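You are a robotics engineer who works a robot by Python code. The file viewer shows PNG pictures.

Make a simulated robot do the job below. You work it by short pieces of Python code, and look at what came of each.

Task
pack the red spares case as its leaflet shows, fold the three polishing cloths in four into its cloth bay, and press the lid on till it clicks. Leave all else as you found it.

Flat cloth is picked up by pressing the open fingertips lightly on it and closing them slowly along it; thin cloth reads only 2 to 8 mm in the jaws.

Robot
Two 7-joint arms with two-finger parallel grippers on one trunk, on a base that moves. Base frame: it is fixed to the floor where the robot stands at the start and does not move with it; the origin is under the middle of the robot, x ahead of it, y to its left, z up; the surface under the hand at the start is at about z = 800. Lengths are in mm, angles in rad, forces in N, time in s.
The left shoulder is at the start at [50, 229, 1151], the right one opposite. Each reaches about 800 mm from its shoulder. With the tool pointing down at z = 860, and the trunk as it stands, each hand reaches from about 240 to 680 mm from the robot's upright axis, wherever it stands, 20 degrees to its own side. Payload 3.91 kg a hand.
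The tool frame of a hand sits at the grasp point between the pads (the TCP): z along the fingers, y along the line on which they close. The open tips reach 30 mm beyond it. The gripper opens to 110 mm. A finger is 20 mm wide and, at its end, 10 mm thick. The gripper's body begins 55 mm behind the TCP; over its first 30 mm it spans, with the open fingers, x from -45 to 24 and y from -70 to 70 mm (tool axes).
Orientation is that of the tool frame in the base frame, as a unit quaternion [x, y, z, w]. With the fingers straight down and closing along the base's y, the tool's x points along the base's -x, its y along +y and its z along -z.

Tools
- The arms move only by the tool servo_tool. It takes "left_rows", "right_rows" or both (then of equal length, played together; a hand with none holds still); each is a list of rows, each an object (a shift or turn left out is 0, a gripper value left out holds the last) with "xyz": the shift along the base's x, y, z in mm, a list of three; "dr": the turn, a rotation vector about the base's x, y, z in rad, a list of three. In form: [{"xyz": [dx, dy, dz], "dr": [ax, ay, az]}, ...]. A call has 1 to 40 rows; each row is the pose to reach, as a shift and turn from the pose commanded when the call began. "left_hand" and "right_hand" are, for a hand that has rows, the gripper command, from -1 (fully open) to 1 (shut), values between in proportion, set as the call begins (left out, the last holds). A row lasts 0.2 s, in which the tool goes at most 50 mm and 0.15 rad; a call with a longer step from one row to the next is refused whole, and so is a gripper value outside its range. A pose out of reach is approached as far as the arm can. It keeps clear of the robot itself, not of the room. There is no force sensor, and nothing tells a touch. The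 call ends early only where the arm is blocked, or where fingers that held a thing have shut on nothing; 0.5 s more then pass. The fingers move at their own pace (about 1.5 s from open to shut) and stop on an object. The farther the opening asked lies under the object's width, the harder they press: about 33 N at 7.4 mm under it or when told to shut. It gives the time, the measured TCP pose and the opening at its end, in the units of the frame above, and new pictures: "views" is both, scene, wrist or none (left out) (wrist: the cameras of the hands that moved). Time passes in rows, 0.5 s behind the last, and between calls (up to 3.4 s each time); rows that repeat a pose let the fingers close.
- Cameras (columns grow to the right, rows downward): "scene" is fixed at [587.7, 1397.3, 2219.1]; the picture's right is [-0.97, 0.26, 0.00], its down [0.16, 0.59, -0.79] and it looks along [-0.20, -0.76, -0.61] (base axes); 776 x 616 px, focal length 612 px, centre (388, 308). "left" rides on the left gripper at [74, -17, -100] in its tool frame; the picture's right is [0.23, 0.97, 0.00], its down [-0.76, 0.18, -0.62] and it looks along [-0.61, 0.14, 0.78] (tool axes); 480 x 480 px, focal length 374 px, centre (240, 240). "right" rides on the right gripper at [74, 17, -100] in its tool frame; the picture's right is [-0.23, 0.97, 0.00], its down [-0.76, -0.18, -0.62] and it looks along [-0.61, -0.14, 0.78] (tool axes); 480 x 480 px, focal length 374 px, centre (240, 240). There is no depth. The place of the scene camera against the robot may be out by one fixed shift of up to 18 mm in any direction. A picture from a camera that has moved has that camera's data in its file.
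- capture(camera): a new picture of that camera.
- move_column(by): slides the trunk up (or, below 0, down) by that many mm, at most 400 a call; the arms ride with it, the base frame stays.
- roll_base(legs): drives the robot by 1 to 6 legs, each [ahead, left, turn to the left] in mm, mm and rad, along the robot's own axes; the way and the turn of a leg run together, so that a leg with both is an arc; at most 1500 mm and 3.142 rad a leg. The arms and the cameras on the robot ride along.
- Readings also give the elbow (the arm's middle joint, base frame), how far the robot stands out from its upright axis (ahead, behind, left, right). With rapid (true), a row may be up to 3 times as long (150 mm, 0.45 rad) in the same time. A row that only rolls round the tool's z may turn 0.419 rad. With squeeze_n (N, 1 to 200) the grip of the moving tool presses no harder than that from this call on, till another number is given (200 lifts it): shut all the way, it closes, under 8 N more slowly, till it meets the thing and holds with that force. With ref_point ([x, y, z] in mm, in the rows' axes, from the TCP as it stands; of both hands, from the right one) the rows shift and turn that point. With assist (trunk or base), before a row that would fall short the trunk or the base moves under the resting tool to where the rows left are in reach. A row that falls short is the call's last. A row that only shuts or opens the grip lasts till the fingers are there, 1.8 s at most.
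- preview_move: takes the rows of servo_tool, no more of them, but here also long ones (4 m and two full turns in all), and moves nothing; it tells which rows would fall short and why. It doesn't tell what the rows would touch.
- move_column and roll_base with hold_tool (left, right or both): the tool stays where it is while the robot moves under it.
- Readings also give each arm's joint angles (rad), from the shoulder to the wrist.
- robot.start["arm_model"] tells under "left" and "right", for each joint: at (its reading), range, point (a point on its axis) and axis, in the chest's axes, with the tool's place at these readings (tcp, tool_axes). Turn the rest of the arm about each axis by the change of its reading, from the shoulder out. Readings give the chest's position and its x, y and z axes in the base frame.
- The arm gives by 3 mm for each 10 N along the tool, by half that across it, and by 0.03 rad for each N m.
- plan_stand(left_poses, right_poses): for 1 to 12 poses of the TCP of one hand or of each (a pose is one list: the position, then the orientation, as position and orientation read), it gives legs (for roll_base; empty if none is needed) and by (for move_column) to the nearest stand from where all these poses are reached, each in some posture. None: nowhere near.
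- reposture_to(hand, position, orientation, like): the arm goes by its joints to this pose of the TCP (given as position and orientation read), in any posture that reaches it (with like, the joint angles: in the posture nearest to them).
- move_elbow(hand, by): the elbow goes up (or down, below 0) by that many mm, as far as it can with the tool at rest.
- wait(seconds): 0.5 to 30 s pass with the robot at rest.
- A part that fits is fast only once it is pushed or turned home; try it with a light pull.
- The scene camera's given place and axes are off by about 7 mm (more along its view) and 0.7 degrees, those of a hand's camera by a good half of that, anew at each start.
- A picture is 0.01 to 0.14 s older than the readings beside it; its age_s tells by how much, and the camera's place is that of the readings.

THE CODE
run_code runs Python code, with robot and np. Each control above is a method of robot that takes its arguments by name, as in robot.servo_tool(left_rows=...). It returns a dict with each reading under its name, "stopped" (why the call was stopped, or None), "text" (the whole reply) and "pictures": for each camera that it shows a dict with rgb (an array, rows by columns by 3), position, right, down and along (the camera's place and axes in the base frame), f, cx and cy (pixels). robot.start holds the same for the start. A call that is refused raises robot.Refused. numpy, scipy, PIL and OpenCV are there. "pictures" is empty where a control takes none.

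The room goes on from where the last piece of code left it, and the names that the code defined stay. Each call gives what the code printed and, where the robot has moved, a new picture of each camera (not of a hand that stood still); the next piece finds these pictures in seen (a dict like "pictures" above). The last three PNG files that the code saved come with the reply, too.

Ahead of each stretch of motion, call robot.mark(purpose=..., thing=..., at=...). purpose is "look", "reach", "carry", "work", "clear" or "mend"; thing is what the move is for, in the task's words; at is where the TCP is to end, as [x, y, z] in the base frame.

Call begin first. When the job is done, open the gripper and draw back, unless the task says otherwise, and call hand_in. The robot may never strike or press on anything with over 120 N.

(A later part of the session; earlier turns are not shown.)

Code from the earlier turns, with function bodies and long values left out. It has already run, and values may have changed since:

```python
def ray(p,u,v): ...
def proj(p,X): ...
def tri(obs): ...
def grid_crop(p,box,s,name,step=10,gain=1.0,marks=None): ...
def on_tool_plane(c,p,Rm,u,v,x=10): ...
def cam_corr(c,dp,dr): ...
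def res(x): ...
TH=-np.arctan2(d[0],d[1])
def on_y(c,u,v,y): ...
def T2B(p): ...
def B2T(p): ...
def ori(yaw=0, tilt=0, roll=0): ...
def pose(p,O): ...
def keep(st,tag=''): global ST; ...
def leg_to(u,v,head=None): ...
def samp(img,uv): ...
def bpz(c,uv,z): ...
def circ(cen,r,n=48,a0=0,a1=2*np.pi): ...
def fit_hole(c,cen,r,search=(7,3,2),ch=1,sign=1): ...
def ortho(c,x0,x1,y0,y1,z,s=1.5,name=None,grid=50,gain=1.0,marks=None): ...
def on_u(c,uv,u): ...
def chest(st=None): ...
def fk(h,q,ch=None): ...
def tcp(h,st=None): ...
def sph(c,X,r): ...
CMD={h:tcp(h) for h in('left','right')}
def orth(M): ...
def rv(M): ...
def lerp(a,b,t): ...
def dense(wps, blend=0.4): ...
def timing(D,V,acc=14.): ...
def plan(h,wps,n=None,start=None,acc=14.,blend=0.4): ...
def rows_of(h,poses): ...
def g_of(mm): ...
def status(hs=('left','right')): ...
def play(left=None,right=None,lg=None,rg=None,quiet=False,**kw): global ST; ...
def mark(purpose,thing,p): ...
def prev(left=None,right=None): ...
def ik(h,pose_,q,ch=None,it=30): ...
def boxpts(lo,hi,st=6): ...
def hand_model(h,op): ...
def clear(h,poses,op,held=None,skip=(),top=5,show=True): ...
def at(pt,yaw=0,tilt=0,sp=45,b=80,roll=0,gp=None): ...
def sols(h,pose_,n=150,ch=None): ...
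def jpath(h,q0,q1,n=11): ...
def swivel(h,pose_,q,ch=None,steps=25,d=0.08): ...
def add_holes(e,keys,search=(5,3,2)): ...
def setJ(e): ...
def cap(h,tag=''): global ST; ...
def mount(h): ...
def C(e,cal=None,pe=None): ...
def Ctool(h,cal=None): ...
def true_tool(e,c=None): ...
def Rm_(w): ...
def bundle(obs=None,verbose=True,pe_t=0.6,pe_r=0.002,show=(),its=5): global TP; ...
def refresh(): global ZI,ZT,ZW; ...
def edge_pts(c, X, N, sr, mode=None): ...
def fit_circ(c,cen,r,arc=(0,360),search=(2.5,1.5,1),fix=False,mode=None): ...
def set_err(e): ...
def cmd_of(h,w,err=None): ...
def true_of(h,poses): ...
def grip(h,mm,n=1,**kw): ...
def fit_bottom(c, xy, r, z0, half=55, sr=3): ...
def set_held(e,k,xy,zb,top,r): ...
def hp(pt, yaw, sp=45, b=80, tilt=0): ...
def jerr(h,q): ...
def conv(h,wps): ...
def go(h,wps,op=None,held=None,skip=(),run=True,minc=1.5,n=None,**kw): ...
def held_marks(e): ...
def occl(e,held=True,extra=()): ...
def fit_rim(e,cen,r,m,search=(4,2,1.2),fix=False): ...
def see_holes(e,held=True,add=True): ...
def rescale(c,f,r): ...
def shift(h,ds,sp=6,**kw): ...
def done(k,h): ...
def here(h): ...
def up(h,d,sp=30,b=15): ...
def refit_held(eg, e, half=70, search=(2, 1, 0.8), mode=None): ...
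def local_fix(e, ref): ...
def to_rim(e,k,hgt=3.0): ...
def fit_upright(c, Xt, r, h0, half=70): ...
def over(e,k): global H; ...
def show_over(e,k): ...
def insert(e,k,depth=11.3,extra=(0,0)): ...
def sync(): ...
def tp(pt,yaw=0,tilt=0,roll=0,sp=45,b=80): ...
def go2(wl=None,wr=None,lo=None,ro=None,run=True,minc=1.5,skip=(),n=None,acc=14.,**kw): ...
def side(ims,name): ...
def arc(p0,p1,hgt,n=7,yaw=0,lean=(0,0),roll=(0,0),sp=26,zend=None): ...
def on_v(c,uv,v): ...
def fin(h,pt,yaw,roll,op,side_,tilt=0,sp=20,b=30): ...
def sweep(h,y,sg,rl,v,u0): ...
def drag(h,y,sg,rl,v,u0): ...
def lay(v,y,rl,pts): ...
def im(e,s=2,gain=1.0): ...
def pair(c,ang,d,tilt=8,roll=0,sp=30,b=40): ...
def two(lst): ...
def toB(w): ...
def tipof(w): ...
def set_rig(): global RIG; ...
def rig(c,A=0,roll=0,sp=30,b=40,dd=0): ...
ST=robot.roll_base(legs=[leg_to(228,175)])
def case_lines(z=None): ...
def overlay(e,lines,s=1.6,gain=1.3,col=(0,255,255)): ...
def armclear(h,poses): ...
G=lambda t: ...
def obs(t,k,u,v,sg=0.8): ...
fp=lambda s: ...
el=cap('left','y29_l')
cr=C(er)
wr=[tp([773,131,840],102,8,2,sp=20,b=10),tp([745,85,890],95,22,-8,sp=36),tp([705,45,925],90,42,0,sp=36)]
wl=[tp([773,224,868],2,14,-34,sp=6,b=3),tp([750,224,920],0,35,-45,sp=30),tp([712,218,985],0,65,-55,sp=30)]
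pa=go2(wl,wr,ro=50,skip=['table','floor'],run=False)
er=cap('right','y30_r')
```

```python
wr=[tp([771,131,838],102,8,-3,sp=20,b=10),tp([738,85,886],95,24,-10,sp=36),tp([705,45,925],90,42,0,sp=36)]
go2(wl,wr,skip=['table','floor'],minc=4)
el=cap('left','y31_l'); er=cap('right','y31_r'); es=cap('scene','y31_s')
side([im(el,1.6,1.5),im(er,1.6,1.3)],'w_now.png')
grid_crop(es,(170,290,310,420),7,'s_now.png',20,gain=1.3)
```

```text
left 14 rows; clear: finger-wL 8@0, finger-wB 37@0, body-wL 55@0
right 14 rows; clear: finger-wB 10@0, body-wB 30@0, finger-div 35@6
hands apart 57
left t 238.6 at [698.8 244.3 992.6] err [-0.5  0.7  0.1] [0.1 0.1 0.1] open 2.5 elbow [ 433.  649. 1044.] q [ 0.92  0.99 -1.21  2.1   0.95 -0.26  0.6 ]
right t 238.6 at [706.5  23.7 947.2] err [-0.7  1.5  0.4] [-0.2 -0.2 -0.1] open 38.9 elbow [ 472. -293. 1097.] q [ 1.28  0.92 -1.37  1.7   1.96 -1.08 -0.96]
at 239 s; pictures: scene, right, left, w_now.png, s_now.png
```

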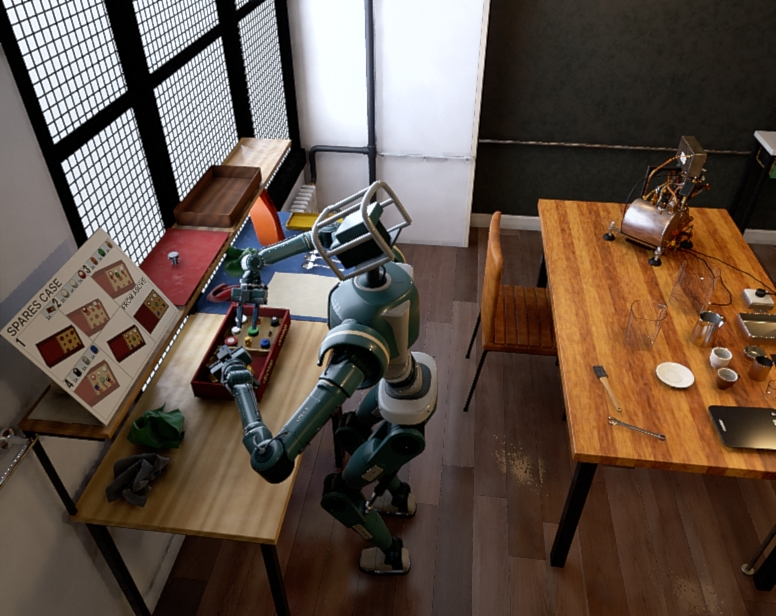

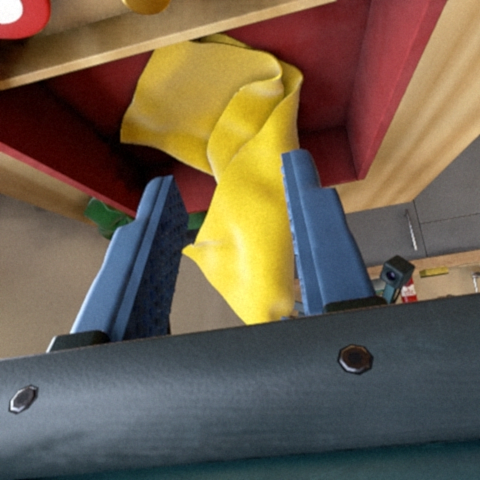

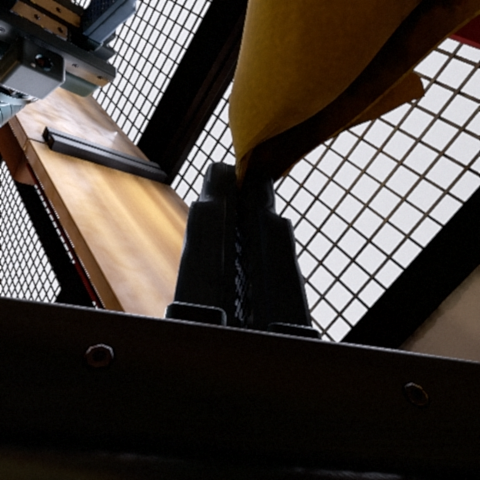

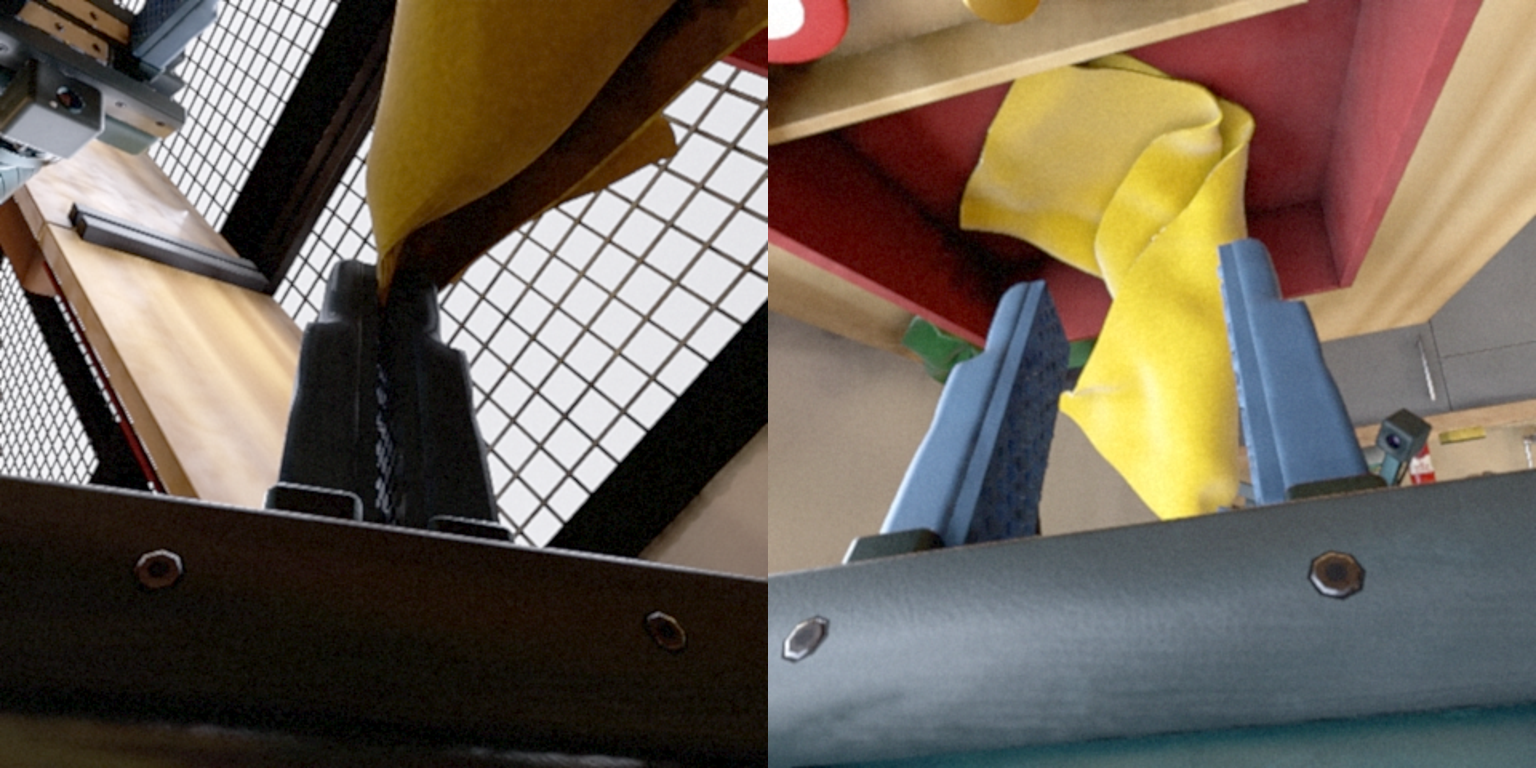

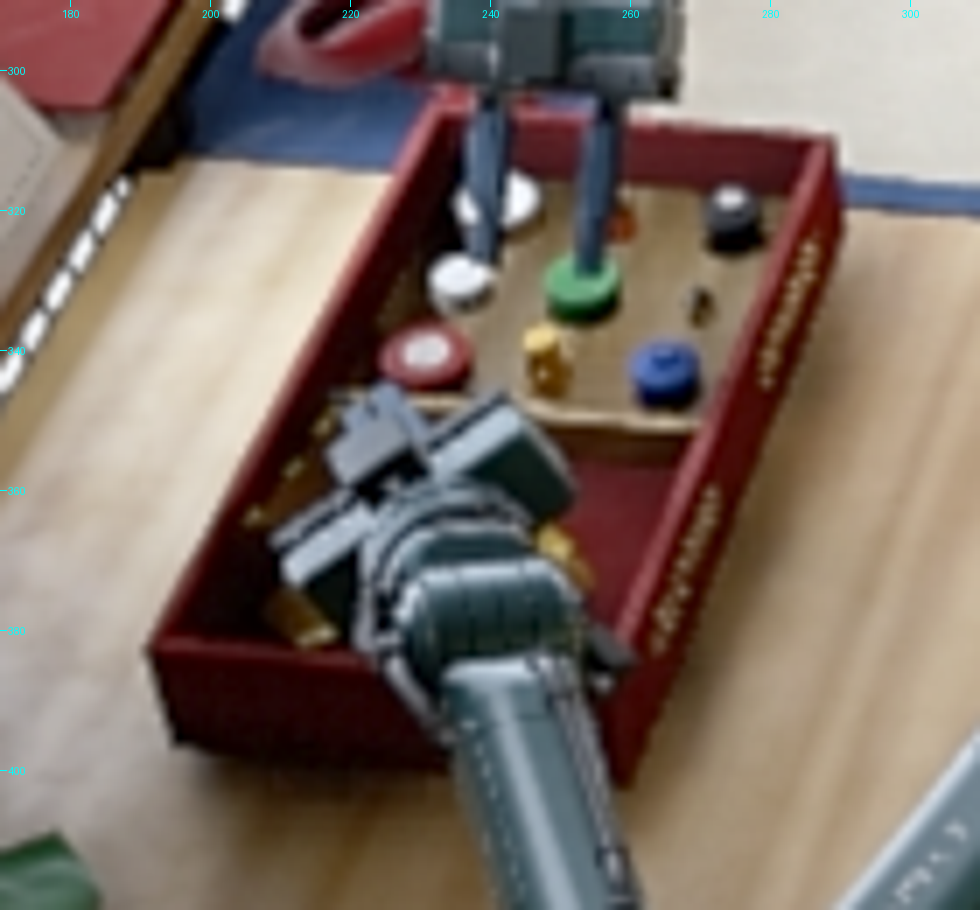

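```python
cl,cr,cs=C(el),C(er),C(es)
print(tri([(cr,183,251),(cs,205.5,363.5),(cl,423,92)]))
print(tri([(cr,183,251),(cl,416,71)]))
for uv in[(122,142),(127,113),(155,49),(210,37),(282,68),(302,75),(207,152),(216,185),(250,325)]: print(uv,[bpz(cr,uv,z).round(0) for z in(818,840,870,900)])
side([grid_crop(er,(100,20,330,330),3.3,None,20,gain=1.0),grid_crop(el,(210,0,480,200),3.5,None,20,gain=2.0)],'w_now.png')
```

```text
(array([784.78601793, 219.01895971, 912.78979525]), [array([-2.7,  0.8]), array([0.6, 1.7]), array([-9.6,  5.1])])
(array([779.84340971, 215.64855365, 908.60090094]), [array([ 0.9, -5.5]), array([-5.1, 10.7])])
(122, 142) [array([813., 186., 818.]), array([795., 146., 840.]), array([769.,  92., 870.]), array([744.,  38., 900.])]
(127, 113) [array([789., 147., 818.]), array([774., 113., 840.]), array([753.,  67., 870.]), array([733.,  20., 900.])]
(155, 49) [array([744.,  93., 818.]), array([736.,  67., 840.]), array([724.,  31., 870.]), array([712.,  -5., 900.])]
(210, 37) [array([712.,  95., 818.]), array([708.,  68., 840.]), array([703.,  32., 870.]), array([697.,  -4., 900.])]
(282, 68) [array([674., 139., 818.]), array([676., 106., 840.]), array([678.,  61., 870.]), array([680.,  17., 900.])]
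(302, 75) [array([661., 152., 818.]), array([664., 117., 840.]), array([669.,  70., 870.]), array([674.,  23., 900.])]
(207, 152) [array([753., 239., 818.]), array([743., 192., 840.]), array([730., 128., 870.]), array([716.,  63., 900.])]
(216, 185) [array([768., 334., 818.]), array([756., 273., 840.]), array([740., 190., 870.]), array([723., 107., 900.])]
(250, 325) [array([   46., -4084.,   818.]), array([  138., -3509.,   840.]), array([  263., -2725.,   870.]), array([  388., -1941.,   900.])]
at 239 s; pictures: w_now.png
```

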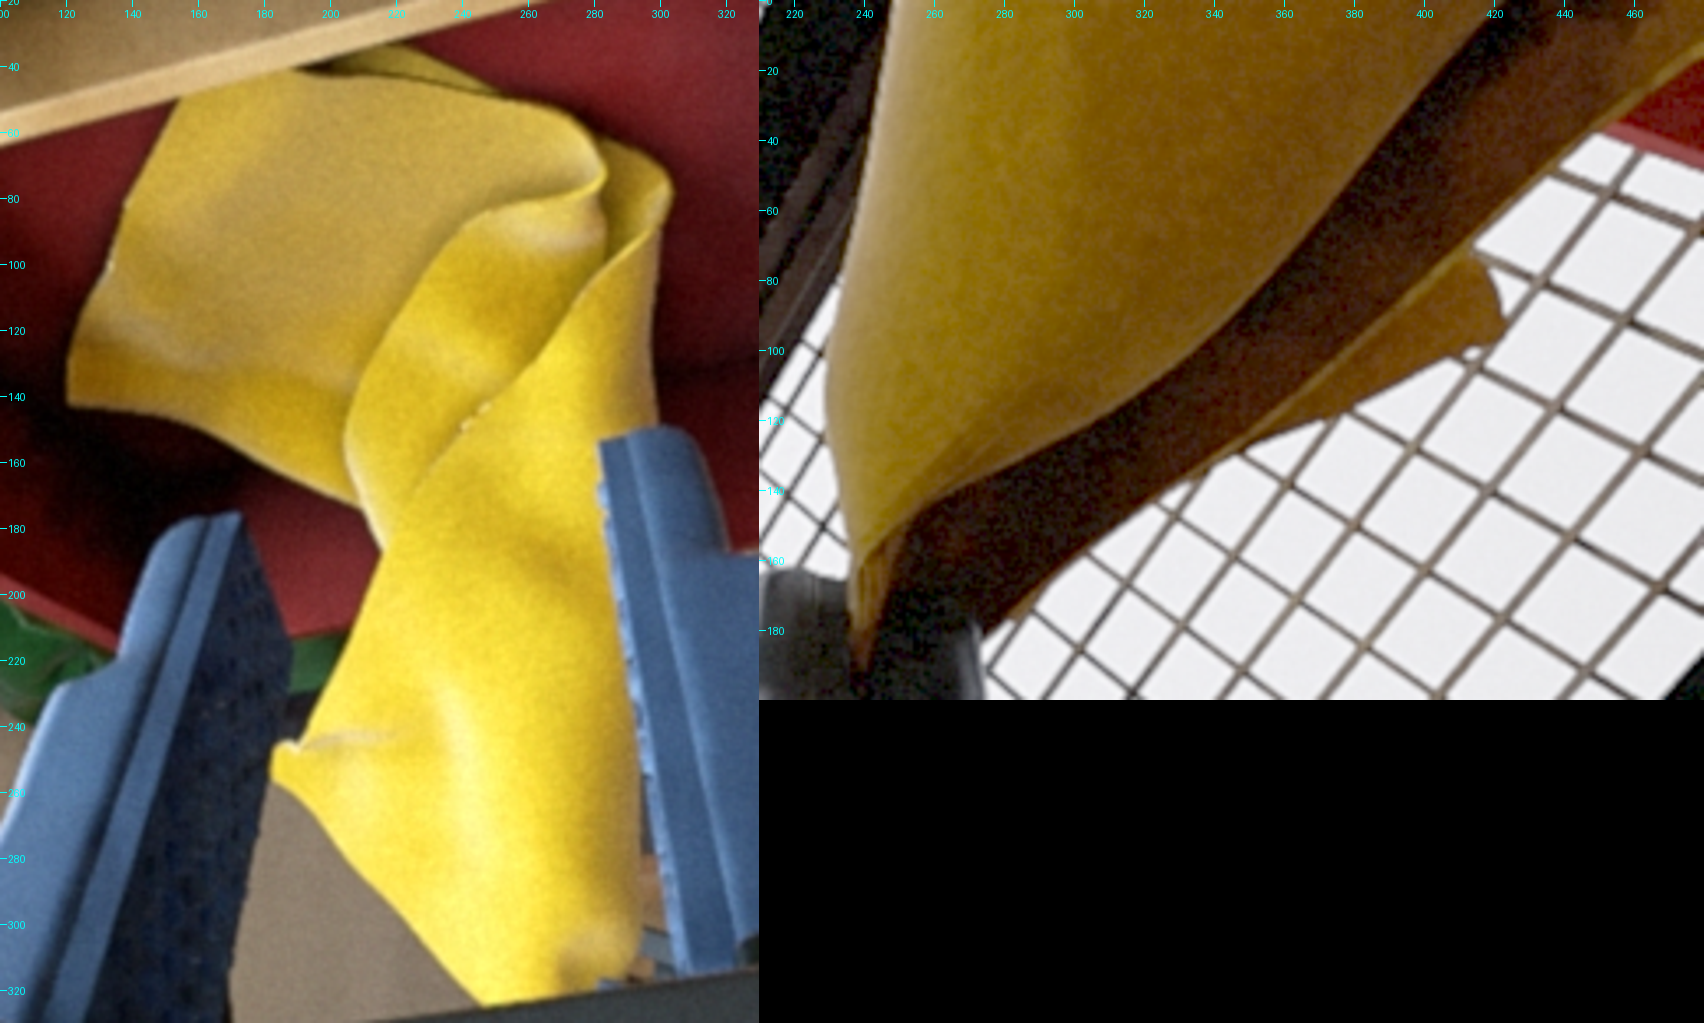

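```python
wl=[tp([670,218,1045],-5,65,-55,sp=36),tp([545,220,1102],-30,65,-55,sp=36)]
wr=[tp([670,45,985],105,40,0,sp=40),tp([628,105,1060],138,34,0,sp=40)]
pa=go2(wl,wr,ro=50,skip=['table','floor'],run=False)
for h in pa: armclear(h,pa[h])
```

```text
left 10 rows; clear: cam-wF 86@0, cam-wL 86@0, body-shelf 92@3
right 10 rows; clear: wrist-shelf 23@4, cam-shelf 29@9, neck-shelf 32@5
hands apart 128
every row is in reach
left arm clear 155 @ 1 ik err 0.2 q end [ 1.17  1.26 -1.12  2.4   2.35 -0.55 -0.48] elbow [ 387.  691. 1115.]
right arm clear 16 @ 4 ik err 0.2 q end [ 1.58  0.58 -1.3   1.58  2.17 -1.71 -1.27] elbow [ 547. -212. 1159.]
at 239 s; pictures: scene
```

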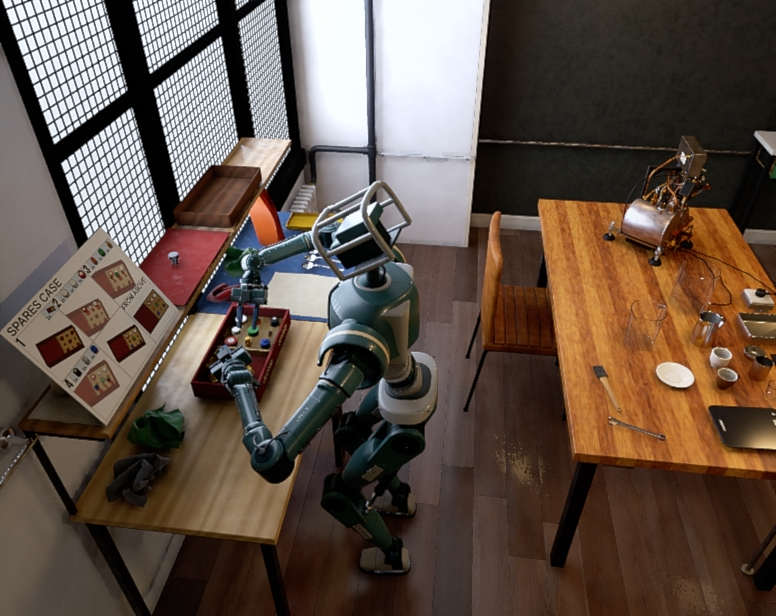

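```python
wr=[tp([655,45,975],95,40,0,sp=40),tp([605,85,1062],120,36,0,sp=40)]
mark('mend','yellow polishing cloth: lift the strip',wl[-1][0])
go2(wl,wr,ro=50,skip=['table','floor'],minc=20,acc=9.)
def look(tag,sbox=(170,290,330,450),g=(1.5,1.3)):
    global el,er,es,cl,cr,cs
    el=cap('left',tag+'_l'); er=cap('right',tag+'_r'); es=cap('scene',tag+'_s'); cl,cr,cs=C(el),C(er),C(es)
    side([im(el,1.6,g[0]),im(er,1.6,g[1])],'w_now.png')
    if sbox: grid_crop(es,sbox,int(950/max(sbox[2]-sbox[0],sbox[3]-sbox[1])),'s_now.png',20,gain=1.3)
look('y32')
```

```text
left 9 rows; clear: cam-wF 87@0, cam-wL 87@0, body-shelf 93@2
right 9 rows; clear: wrist-shelf 46@0, neck-shelf 63@1, body-shelf 64@3
hands apart 138
left t 241.8 at [ 543.9  248.4 1109.5] err [-0.7 -0.1  0.1] [ 0.  -0.1 -0.2] open 2.5 elbow [ 387.  690. 1106.] q [ 1.08  1.24 -1.02  2.4   2.31 -0.58 -0.44]
right t 241.8 at [ 615.1   68.5 1085.5] err [-0.2  1.   0.1] [-0.2 -0.2 -0. ] open 49.7 elbow [ 508. -266. 1154.] q [ 1.56  0.8  -1.26  1.84  2.17 -1.52 -0.98]
at 243 s; pictures: scene, right, left, w_now.png, s_now.png
```

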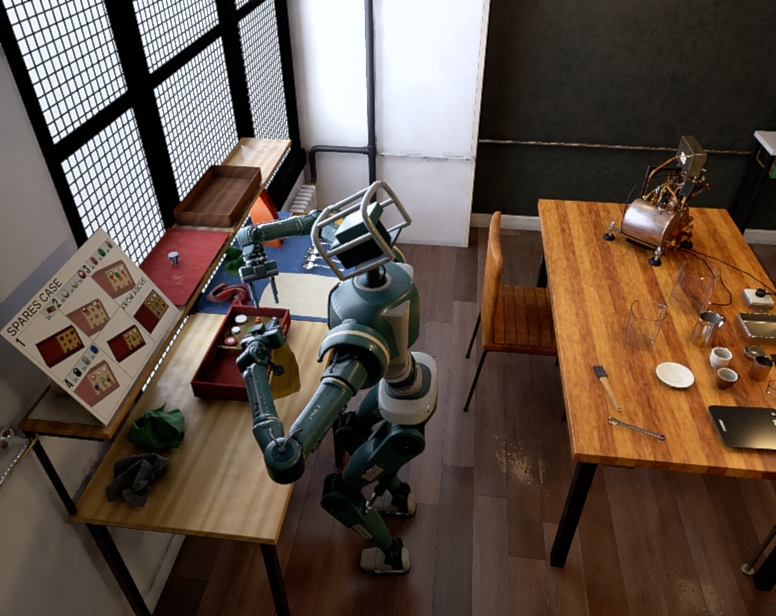

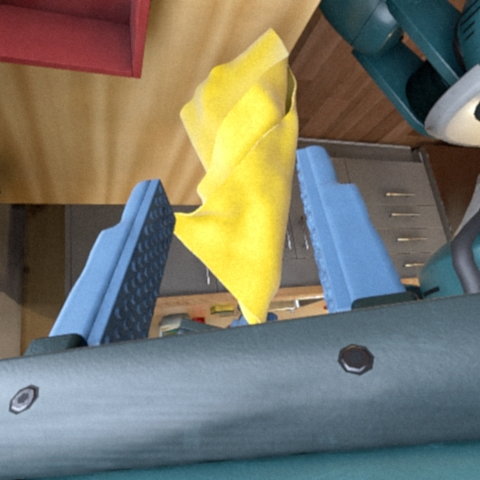

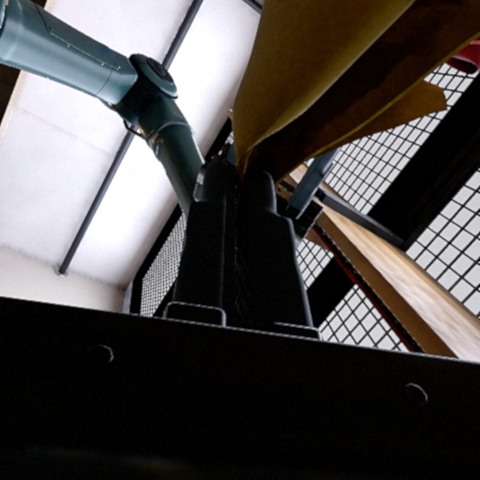

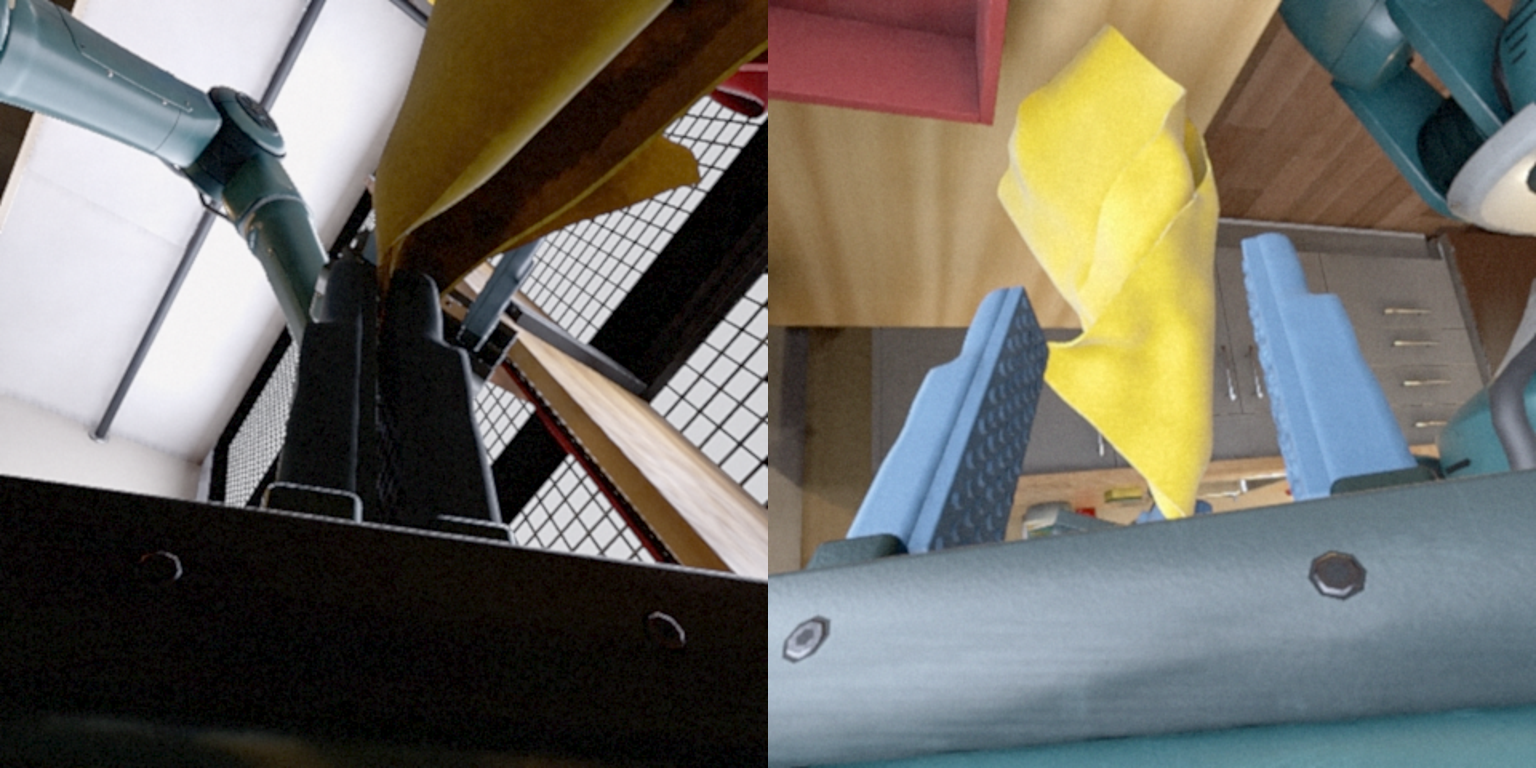

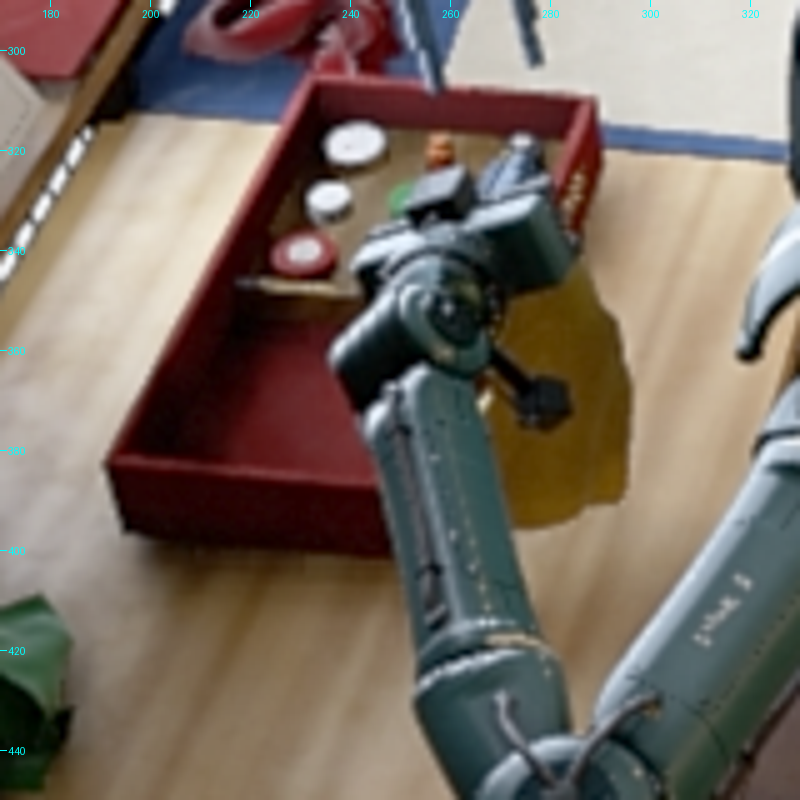

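```python
look('y33',None)
side([grid_crop(er,(140,10,330,330),3.2,None,20,gain=0.8),grid_crop(el,(220,0,480,200),3.8,None,20,gain=2.0)],'w_now.png')
print(ST['time_s'])
```

```text
241.8
at 246 s; pictures: w_now.png
```

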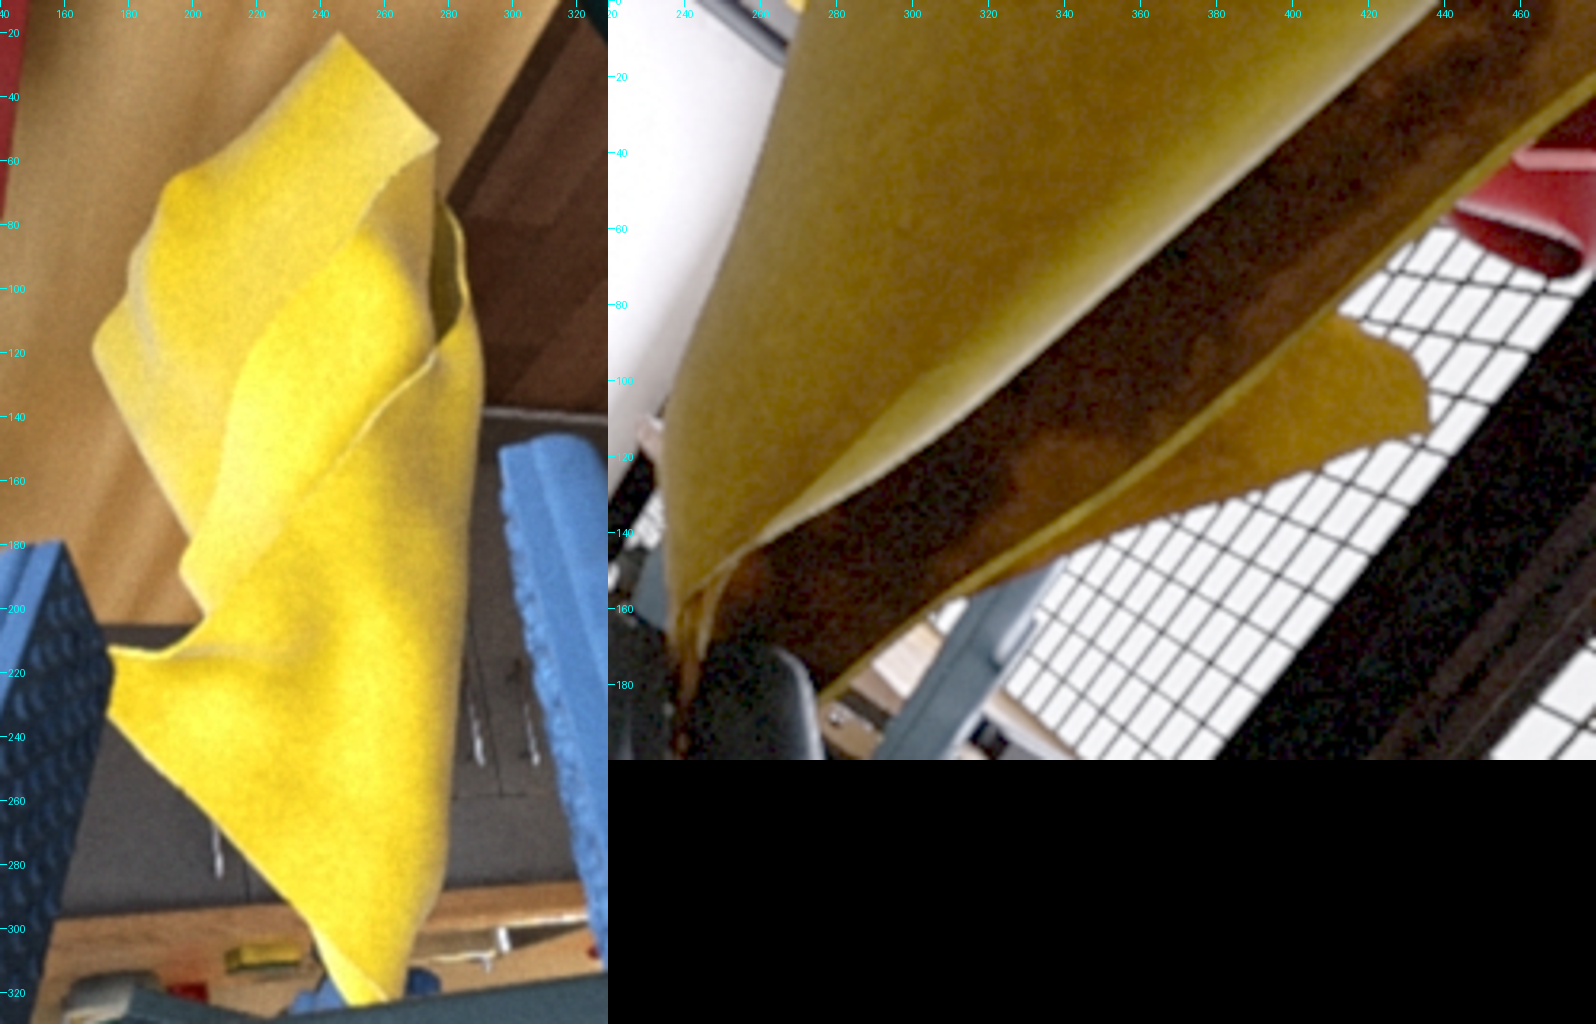

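```python
tipL=tipof(here('left')); print('left tip',tipL.round(0))
X,_=tri([(cr,166,222),(cl,436,112)]); print('L1',X.round(0),_,np.linalg.norm(X-tipL).round(0))
for uv in[(197,188),(204,202),(218,118),(247,80),(276,54),(246,21),(169,118),(191,68)]:
    d=ray(cr,*uv) if 0 else None
    P=np.array([bpz(cr,uv,z) for z in np.arange(820,1100,2.)]); q=proj(cl,P)
    a,b=np.array([310,160.]),np.array([480,22.]); n=np.array([-(b-a)[1],(b-a)[0]]); n/=np.linalg.norm(n)
    dist=(q-a)@n; ok=((P-cl['position'])@cl['along']>10)&((P-cr['position'])@cr['along']>10); i=np.argmin(np.where(ok,np.abs(dist),1e9))
    print(uv,P[i].round(0),q[i].round(0),dist[i].round(1),'from pinch',np.linalg.norm(P[i]-tipL).round(0))
grid_crop(es,(230,310,320,410),9,'s_now.png',20,gain=1.4)
```

```text
left tip [ 545.  220. 1102.]
L1 [ 612.  201. 1032.] [array([-0.8,  0.8]), array([-0.4, -1.8])] 99.0
(197, 188) [ 639.   11. 1098.] [282. 153.] -23.3 from pinch 229.0
(204, 202) [ 637.   16. 1098.] [282. 153.] -23.4 from pinch 224.0
(218, 118) [ 640.   -5. 1098.] [279. 149.] -28.3 from pinch 245.0
(247, 80) [ 639.  -11. 1098.] [276. 147.] -31.3 from pinch 250.0
(276, 54) [ 638.  -15. 1098.] [274. 146.] -33.7 from pinch 252.0
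(246, 21) [ 641.  -17. 1098.] [276. 147.] -31.5 from pinch 256.0
(169, 118) [ 645.   -5. 1098.] [283. 152.] -23.7 from pinch 246.0
(191, 68) [ 644.  -12. 1098.] [280. 149.] -27.0 from pinch 252.0
at 246 s; pictures: s_now.png
```

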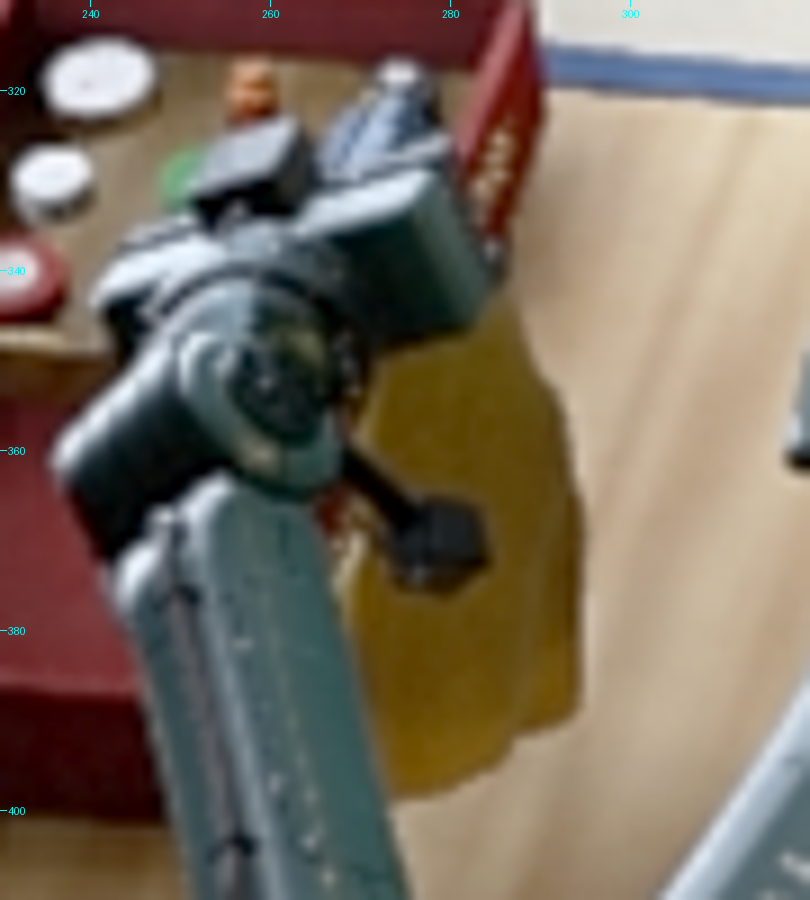

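```python
mark('mend','yellow polishing cloth: spread afresh',[497,563,1110])
ST=robot.roll_base(legs=[leg_to(180,490)]); print(ST['stopped']); sync(); status()
x,y,h_=ST['robot x, y, heading']; print(B2T([x,y,0]),np.degrees(h_-TH))
```

```text
None
left t 249.4 at [ 497.7  563.  1109.1] err [0. 0. 0.] [0. 0. 0.] open 2.5 elbow [ 339. 1003. 1106.] q [ 1.08  1.25 -1.02  2.4   2.31 -0.58 -0.44]
right t 249.4 at [ 568.   382.9 1085.4] err [0. 0. 0.] [0. 0. 0.] open 49.7 elbow [ 461.   48. 1154.] q [ 1.56  0.8  -1.26  1.84  2.17 -1.52 -0.98]
[176.1577686  485.03408186   0.        ] -0.16020381157373897
at 250 s; pictures: scene, right, left
```

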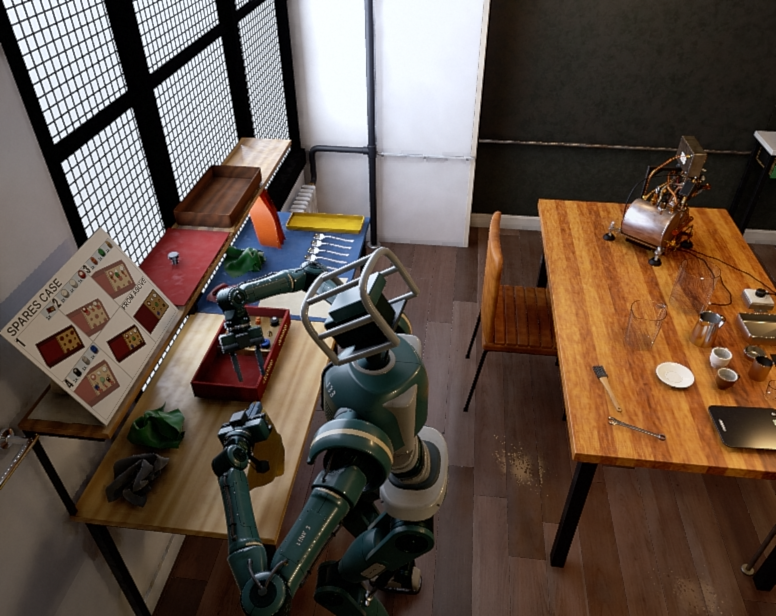

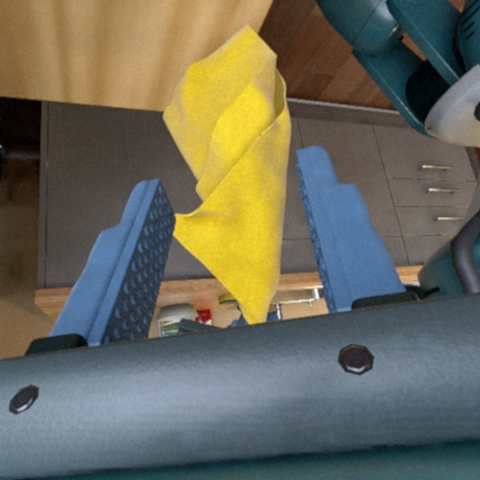

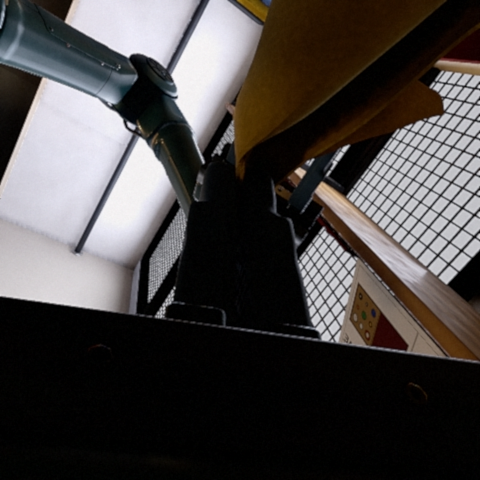

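```python
look('y34',(190,370,330,520))
side([grid_crop(er,(120,10,330,330),3.2,None,20,gain=0.8),grid_crop(el,(220,0,480,200),3.8,None,20,gain=2.0)],'w_now.png')
```

```text
at 252 s; pictures: s_now.png, w_now.png
```

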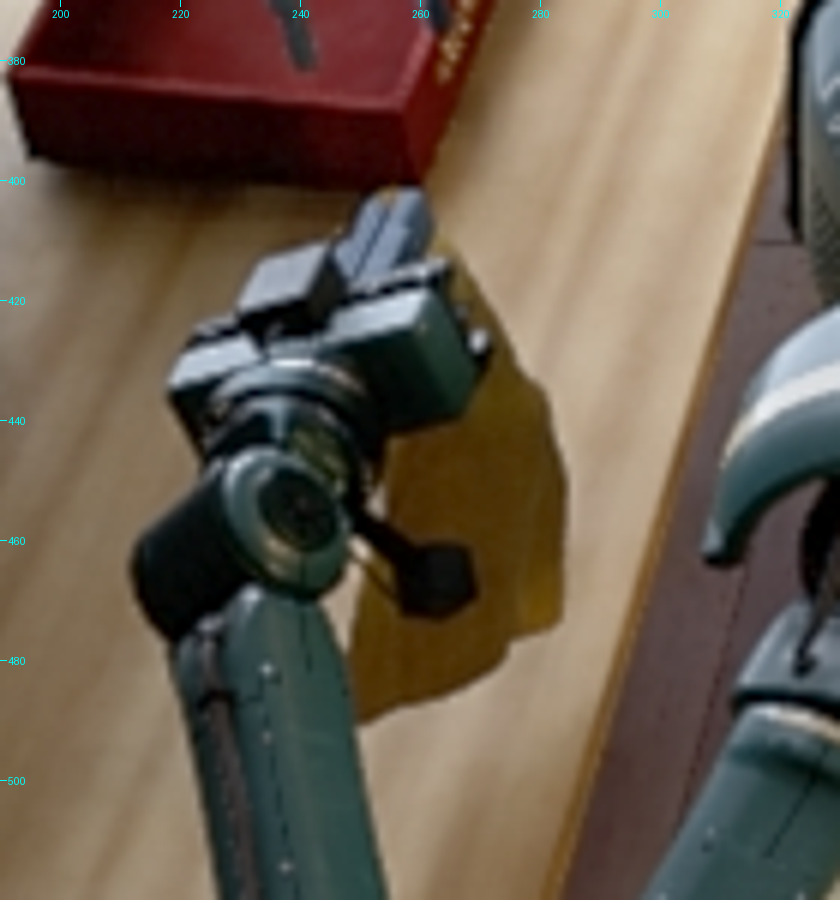

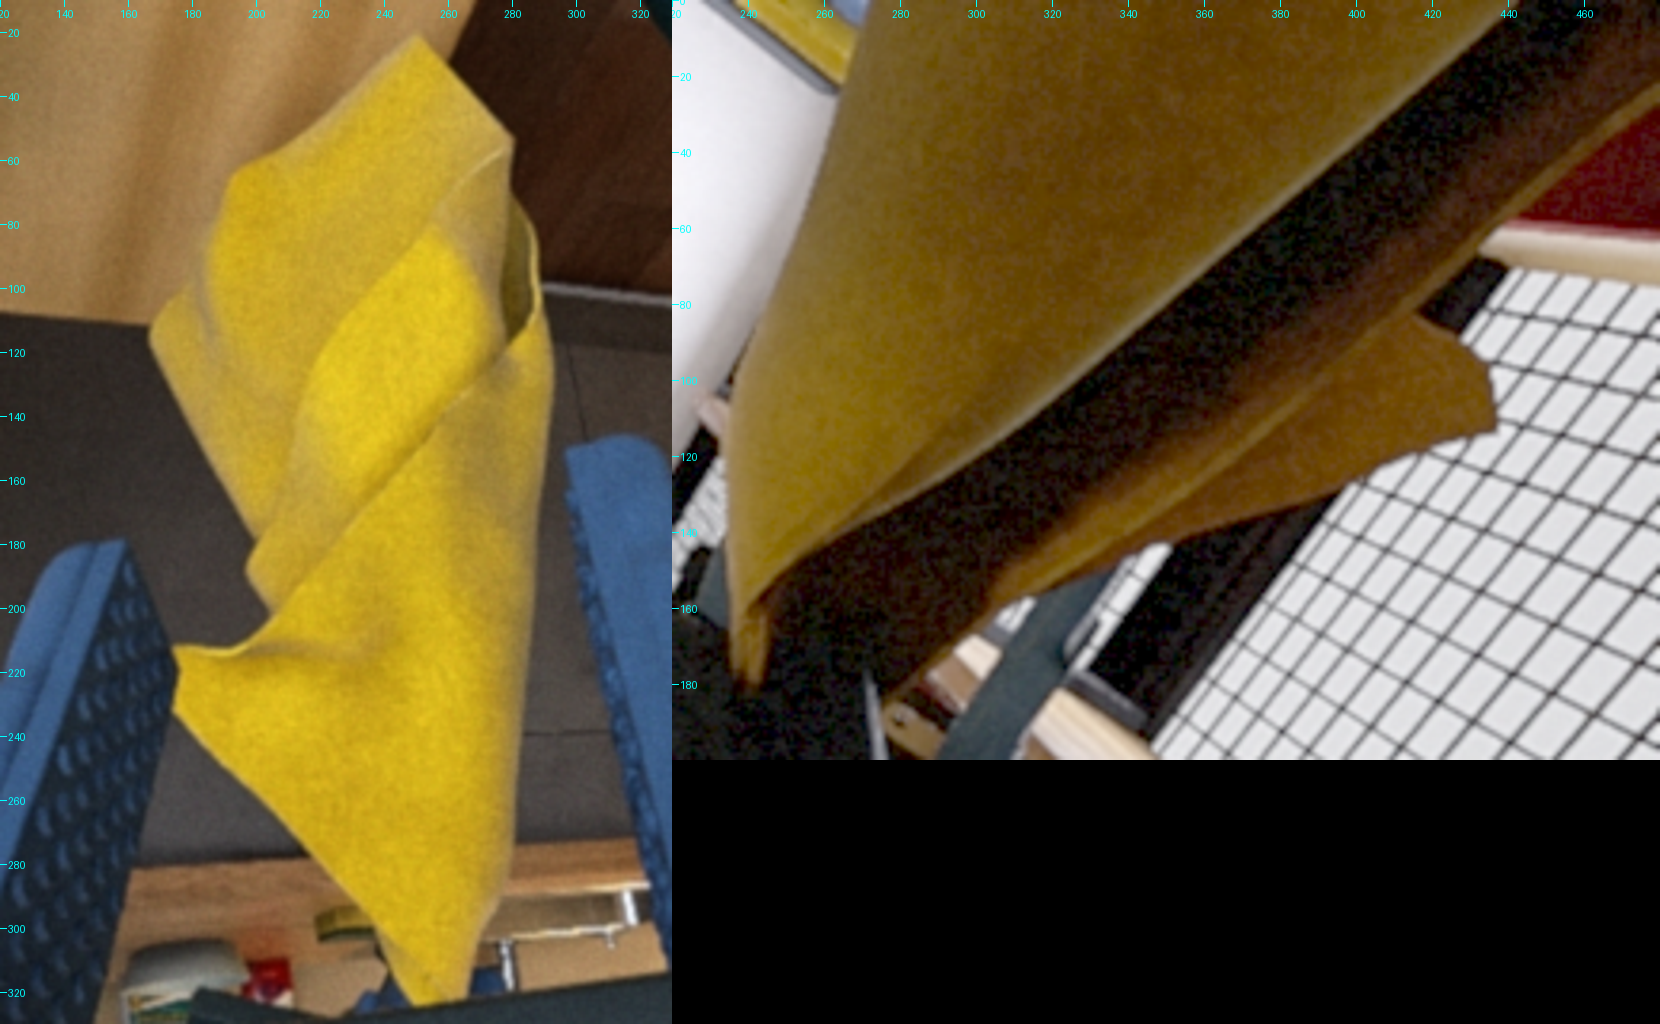

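```python
tipL=tipof(here('left')); X,_=tri([(cr,165,222),(cl,436,113)]); print(tipL.round(0),X.round(0),_)
X2,_=tri([(cr,195,213),(cl,413,81)]); print(X2.round(0),_)
az=np.degrees(np.arctan2(*(X-tipL)[1::-1])); print(az)
def along(pt,yaw,tilt,roll,back,sp=30,b=20):
    Q=ori(yaw,tilt,roll); return tp(np.array(pt,float)-back*Q[:,2],yaw,tilt,roll,sp,b)
e_=np.array([np.cos(np.radians(az)),np.sin(np.radians(az)),0]); Gp=X-20*e_+[0,0,-8]
wr=[tp([600,450,1085],145,36,0,sp=40),along(Gp,180+az-4,40,0,48,sp=30)]
pa=go2(None,wr,ro=44,skip=['table'],run=False); armclear('right',pa['right'])
pa=go2(None,wr+[along(Gp,180+az-4,40,0,0)],ro=44,skip=['table'],run=False); armclear('right',pa['right'])
```

```text
[ 498.  534. 1102.] [ 566.  514. 1032.] [array([-0.8,  0.8]), array([-0.4, -1.6])]
[ 546.  511. 1028.] [array([-2.6,  1.7]), array([-2.2, -4.4])]
-16.662663871859316
right 9 rows; clear: wrist-leaflet 40@6, cam-shelf 42@5, wrist-shelf 49@8
hands apart 63
every row is in reach
right arm clear 32 @ 7 ik err 0.1 q end [ 1.57  0.19 -1.31  1.23  2.21 -1.88 -1.54] elbow [ 540.  217. 1157.]
right 10 rows; clear: wrist-leaflet 40@6, cam-shelf 42@5, wrist-shelf 50@7
hands apart 42
every row is in reach
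right arm clear 32 @ 6 ik err 0.2 q end [ 1.5   0.22 -1.34  1.38  2.17 -1.77 -1.49] elbow [ 538.  208. 1134.]
at 252 s; pictures: scene
```

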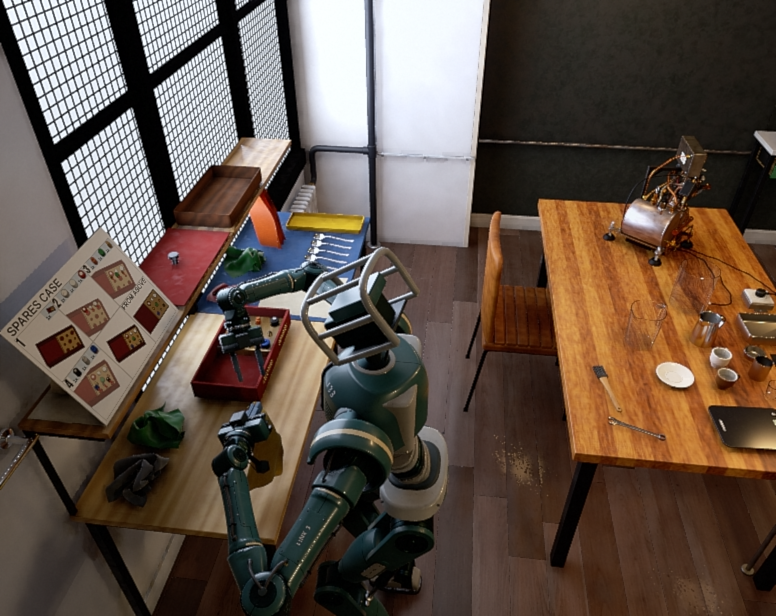

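```python
mark('mend','yellow polishing cloth: first corner',along(Gp,180+az-4,40,0,0)[0])
go2(None,wr,ro=44,skip=['table'],minc=20)
look('y35',None)
def padlines(e,zs=(27.7,0)):
    p,Q=true_tool(e); o=e['open']/2
    return [np.array([p+Q@[x,s*o,z] for x,z in[(-10,zs[1]),(-10,zs[0]),(10,zs[0]),(10,zs[1])]]) for s in(1,-1)]
side([grid_crop(er,(120,10,340,330),3.2,None,20,gain=0.9),grid_crop(el,(220,0,480,260),3.8,None,20,gain=2.0)],'w_now.png')
```

```text
right 9 rows; clear: wrist-leaflet 40@6, cam-shelf 42@5, wrist-shelf 49@8
hands apart 63
right t 254.2 at [ 594.6  499.4 1083.5] err [ 0.  -0.1  0.3] [-0.1 -0.1 -0.1] open 43.6 elbow [ 540.  218. 1156.] q [ 1.56  0.19 -1.29  1.23  2.18 -1.88 -1.54]
at 255 s; pictures: scene, right, w_now.png
```

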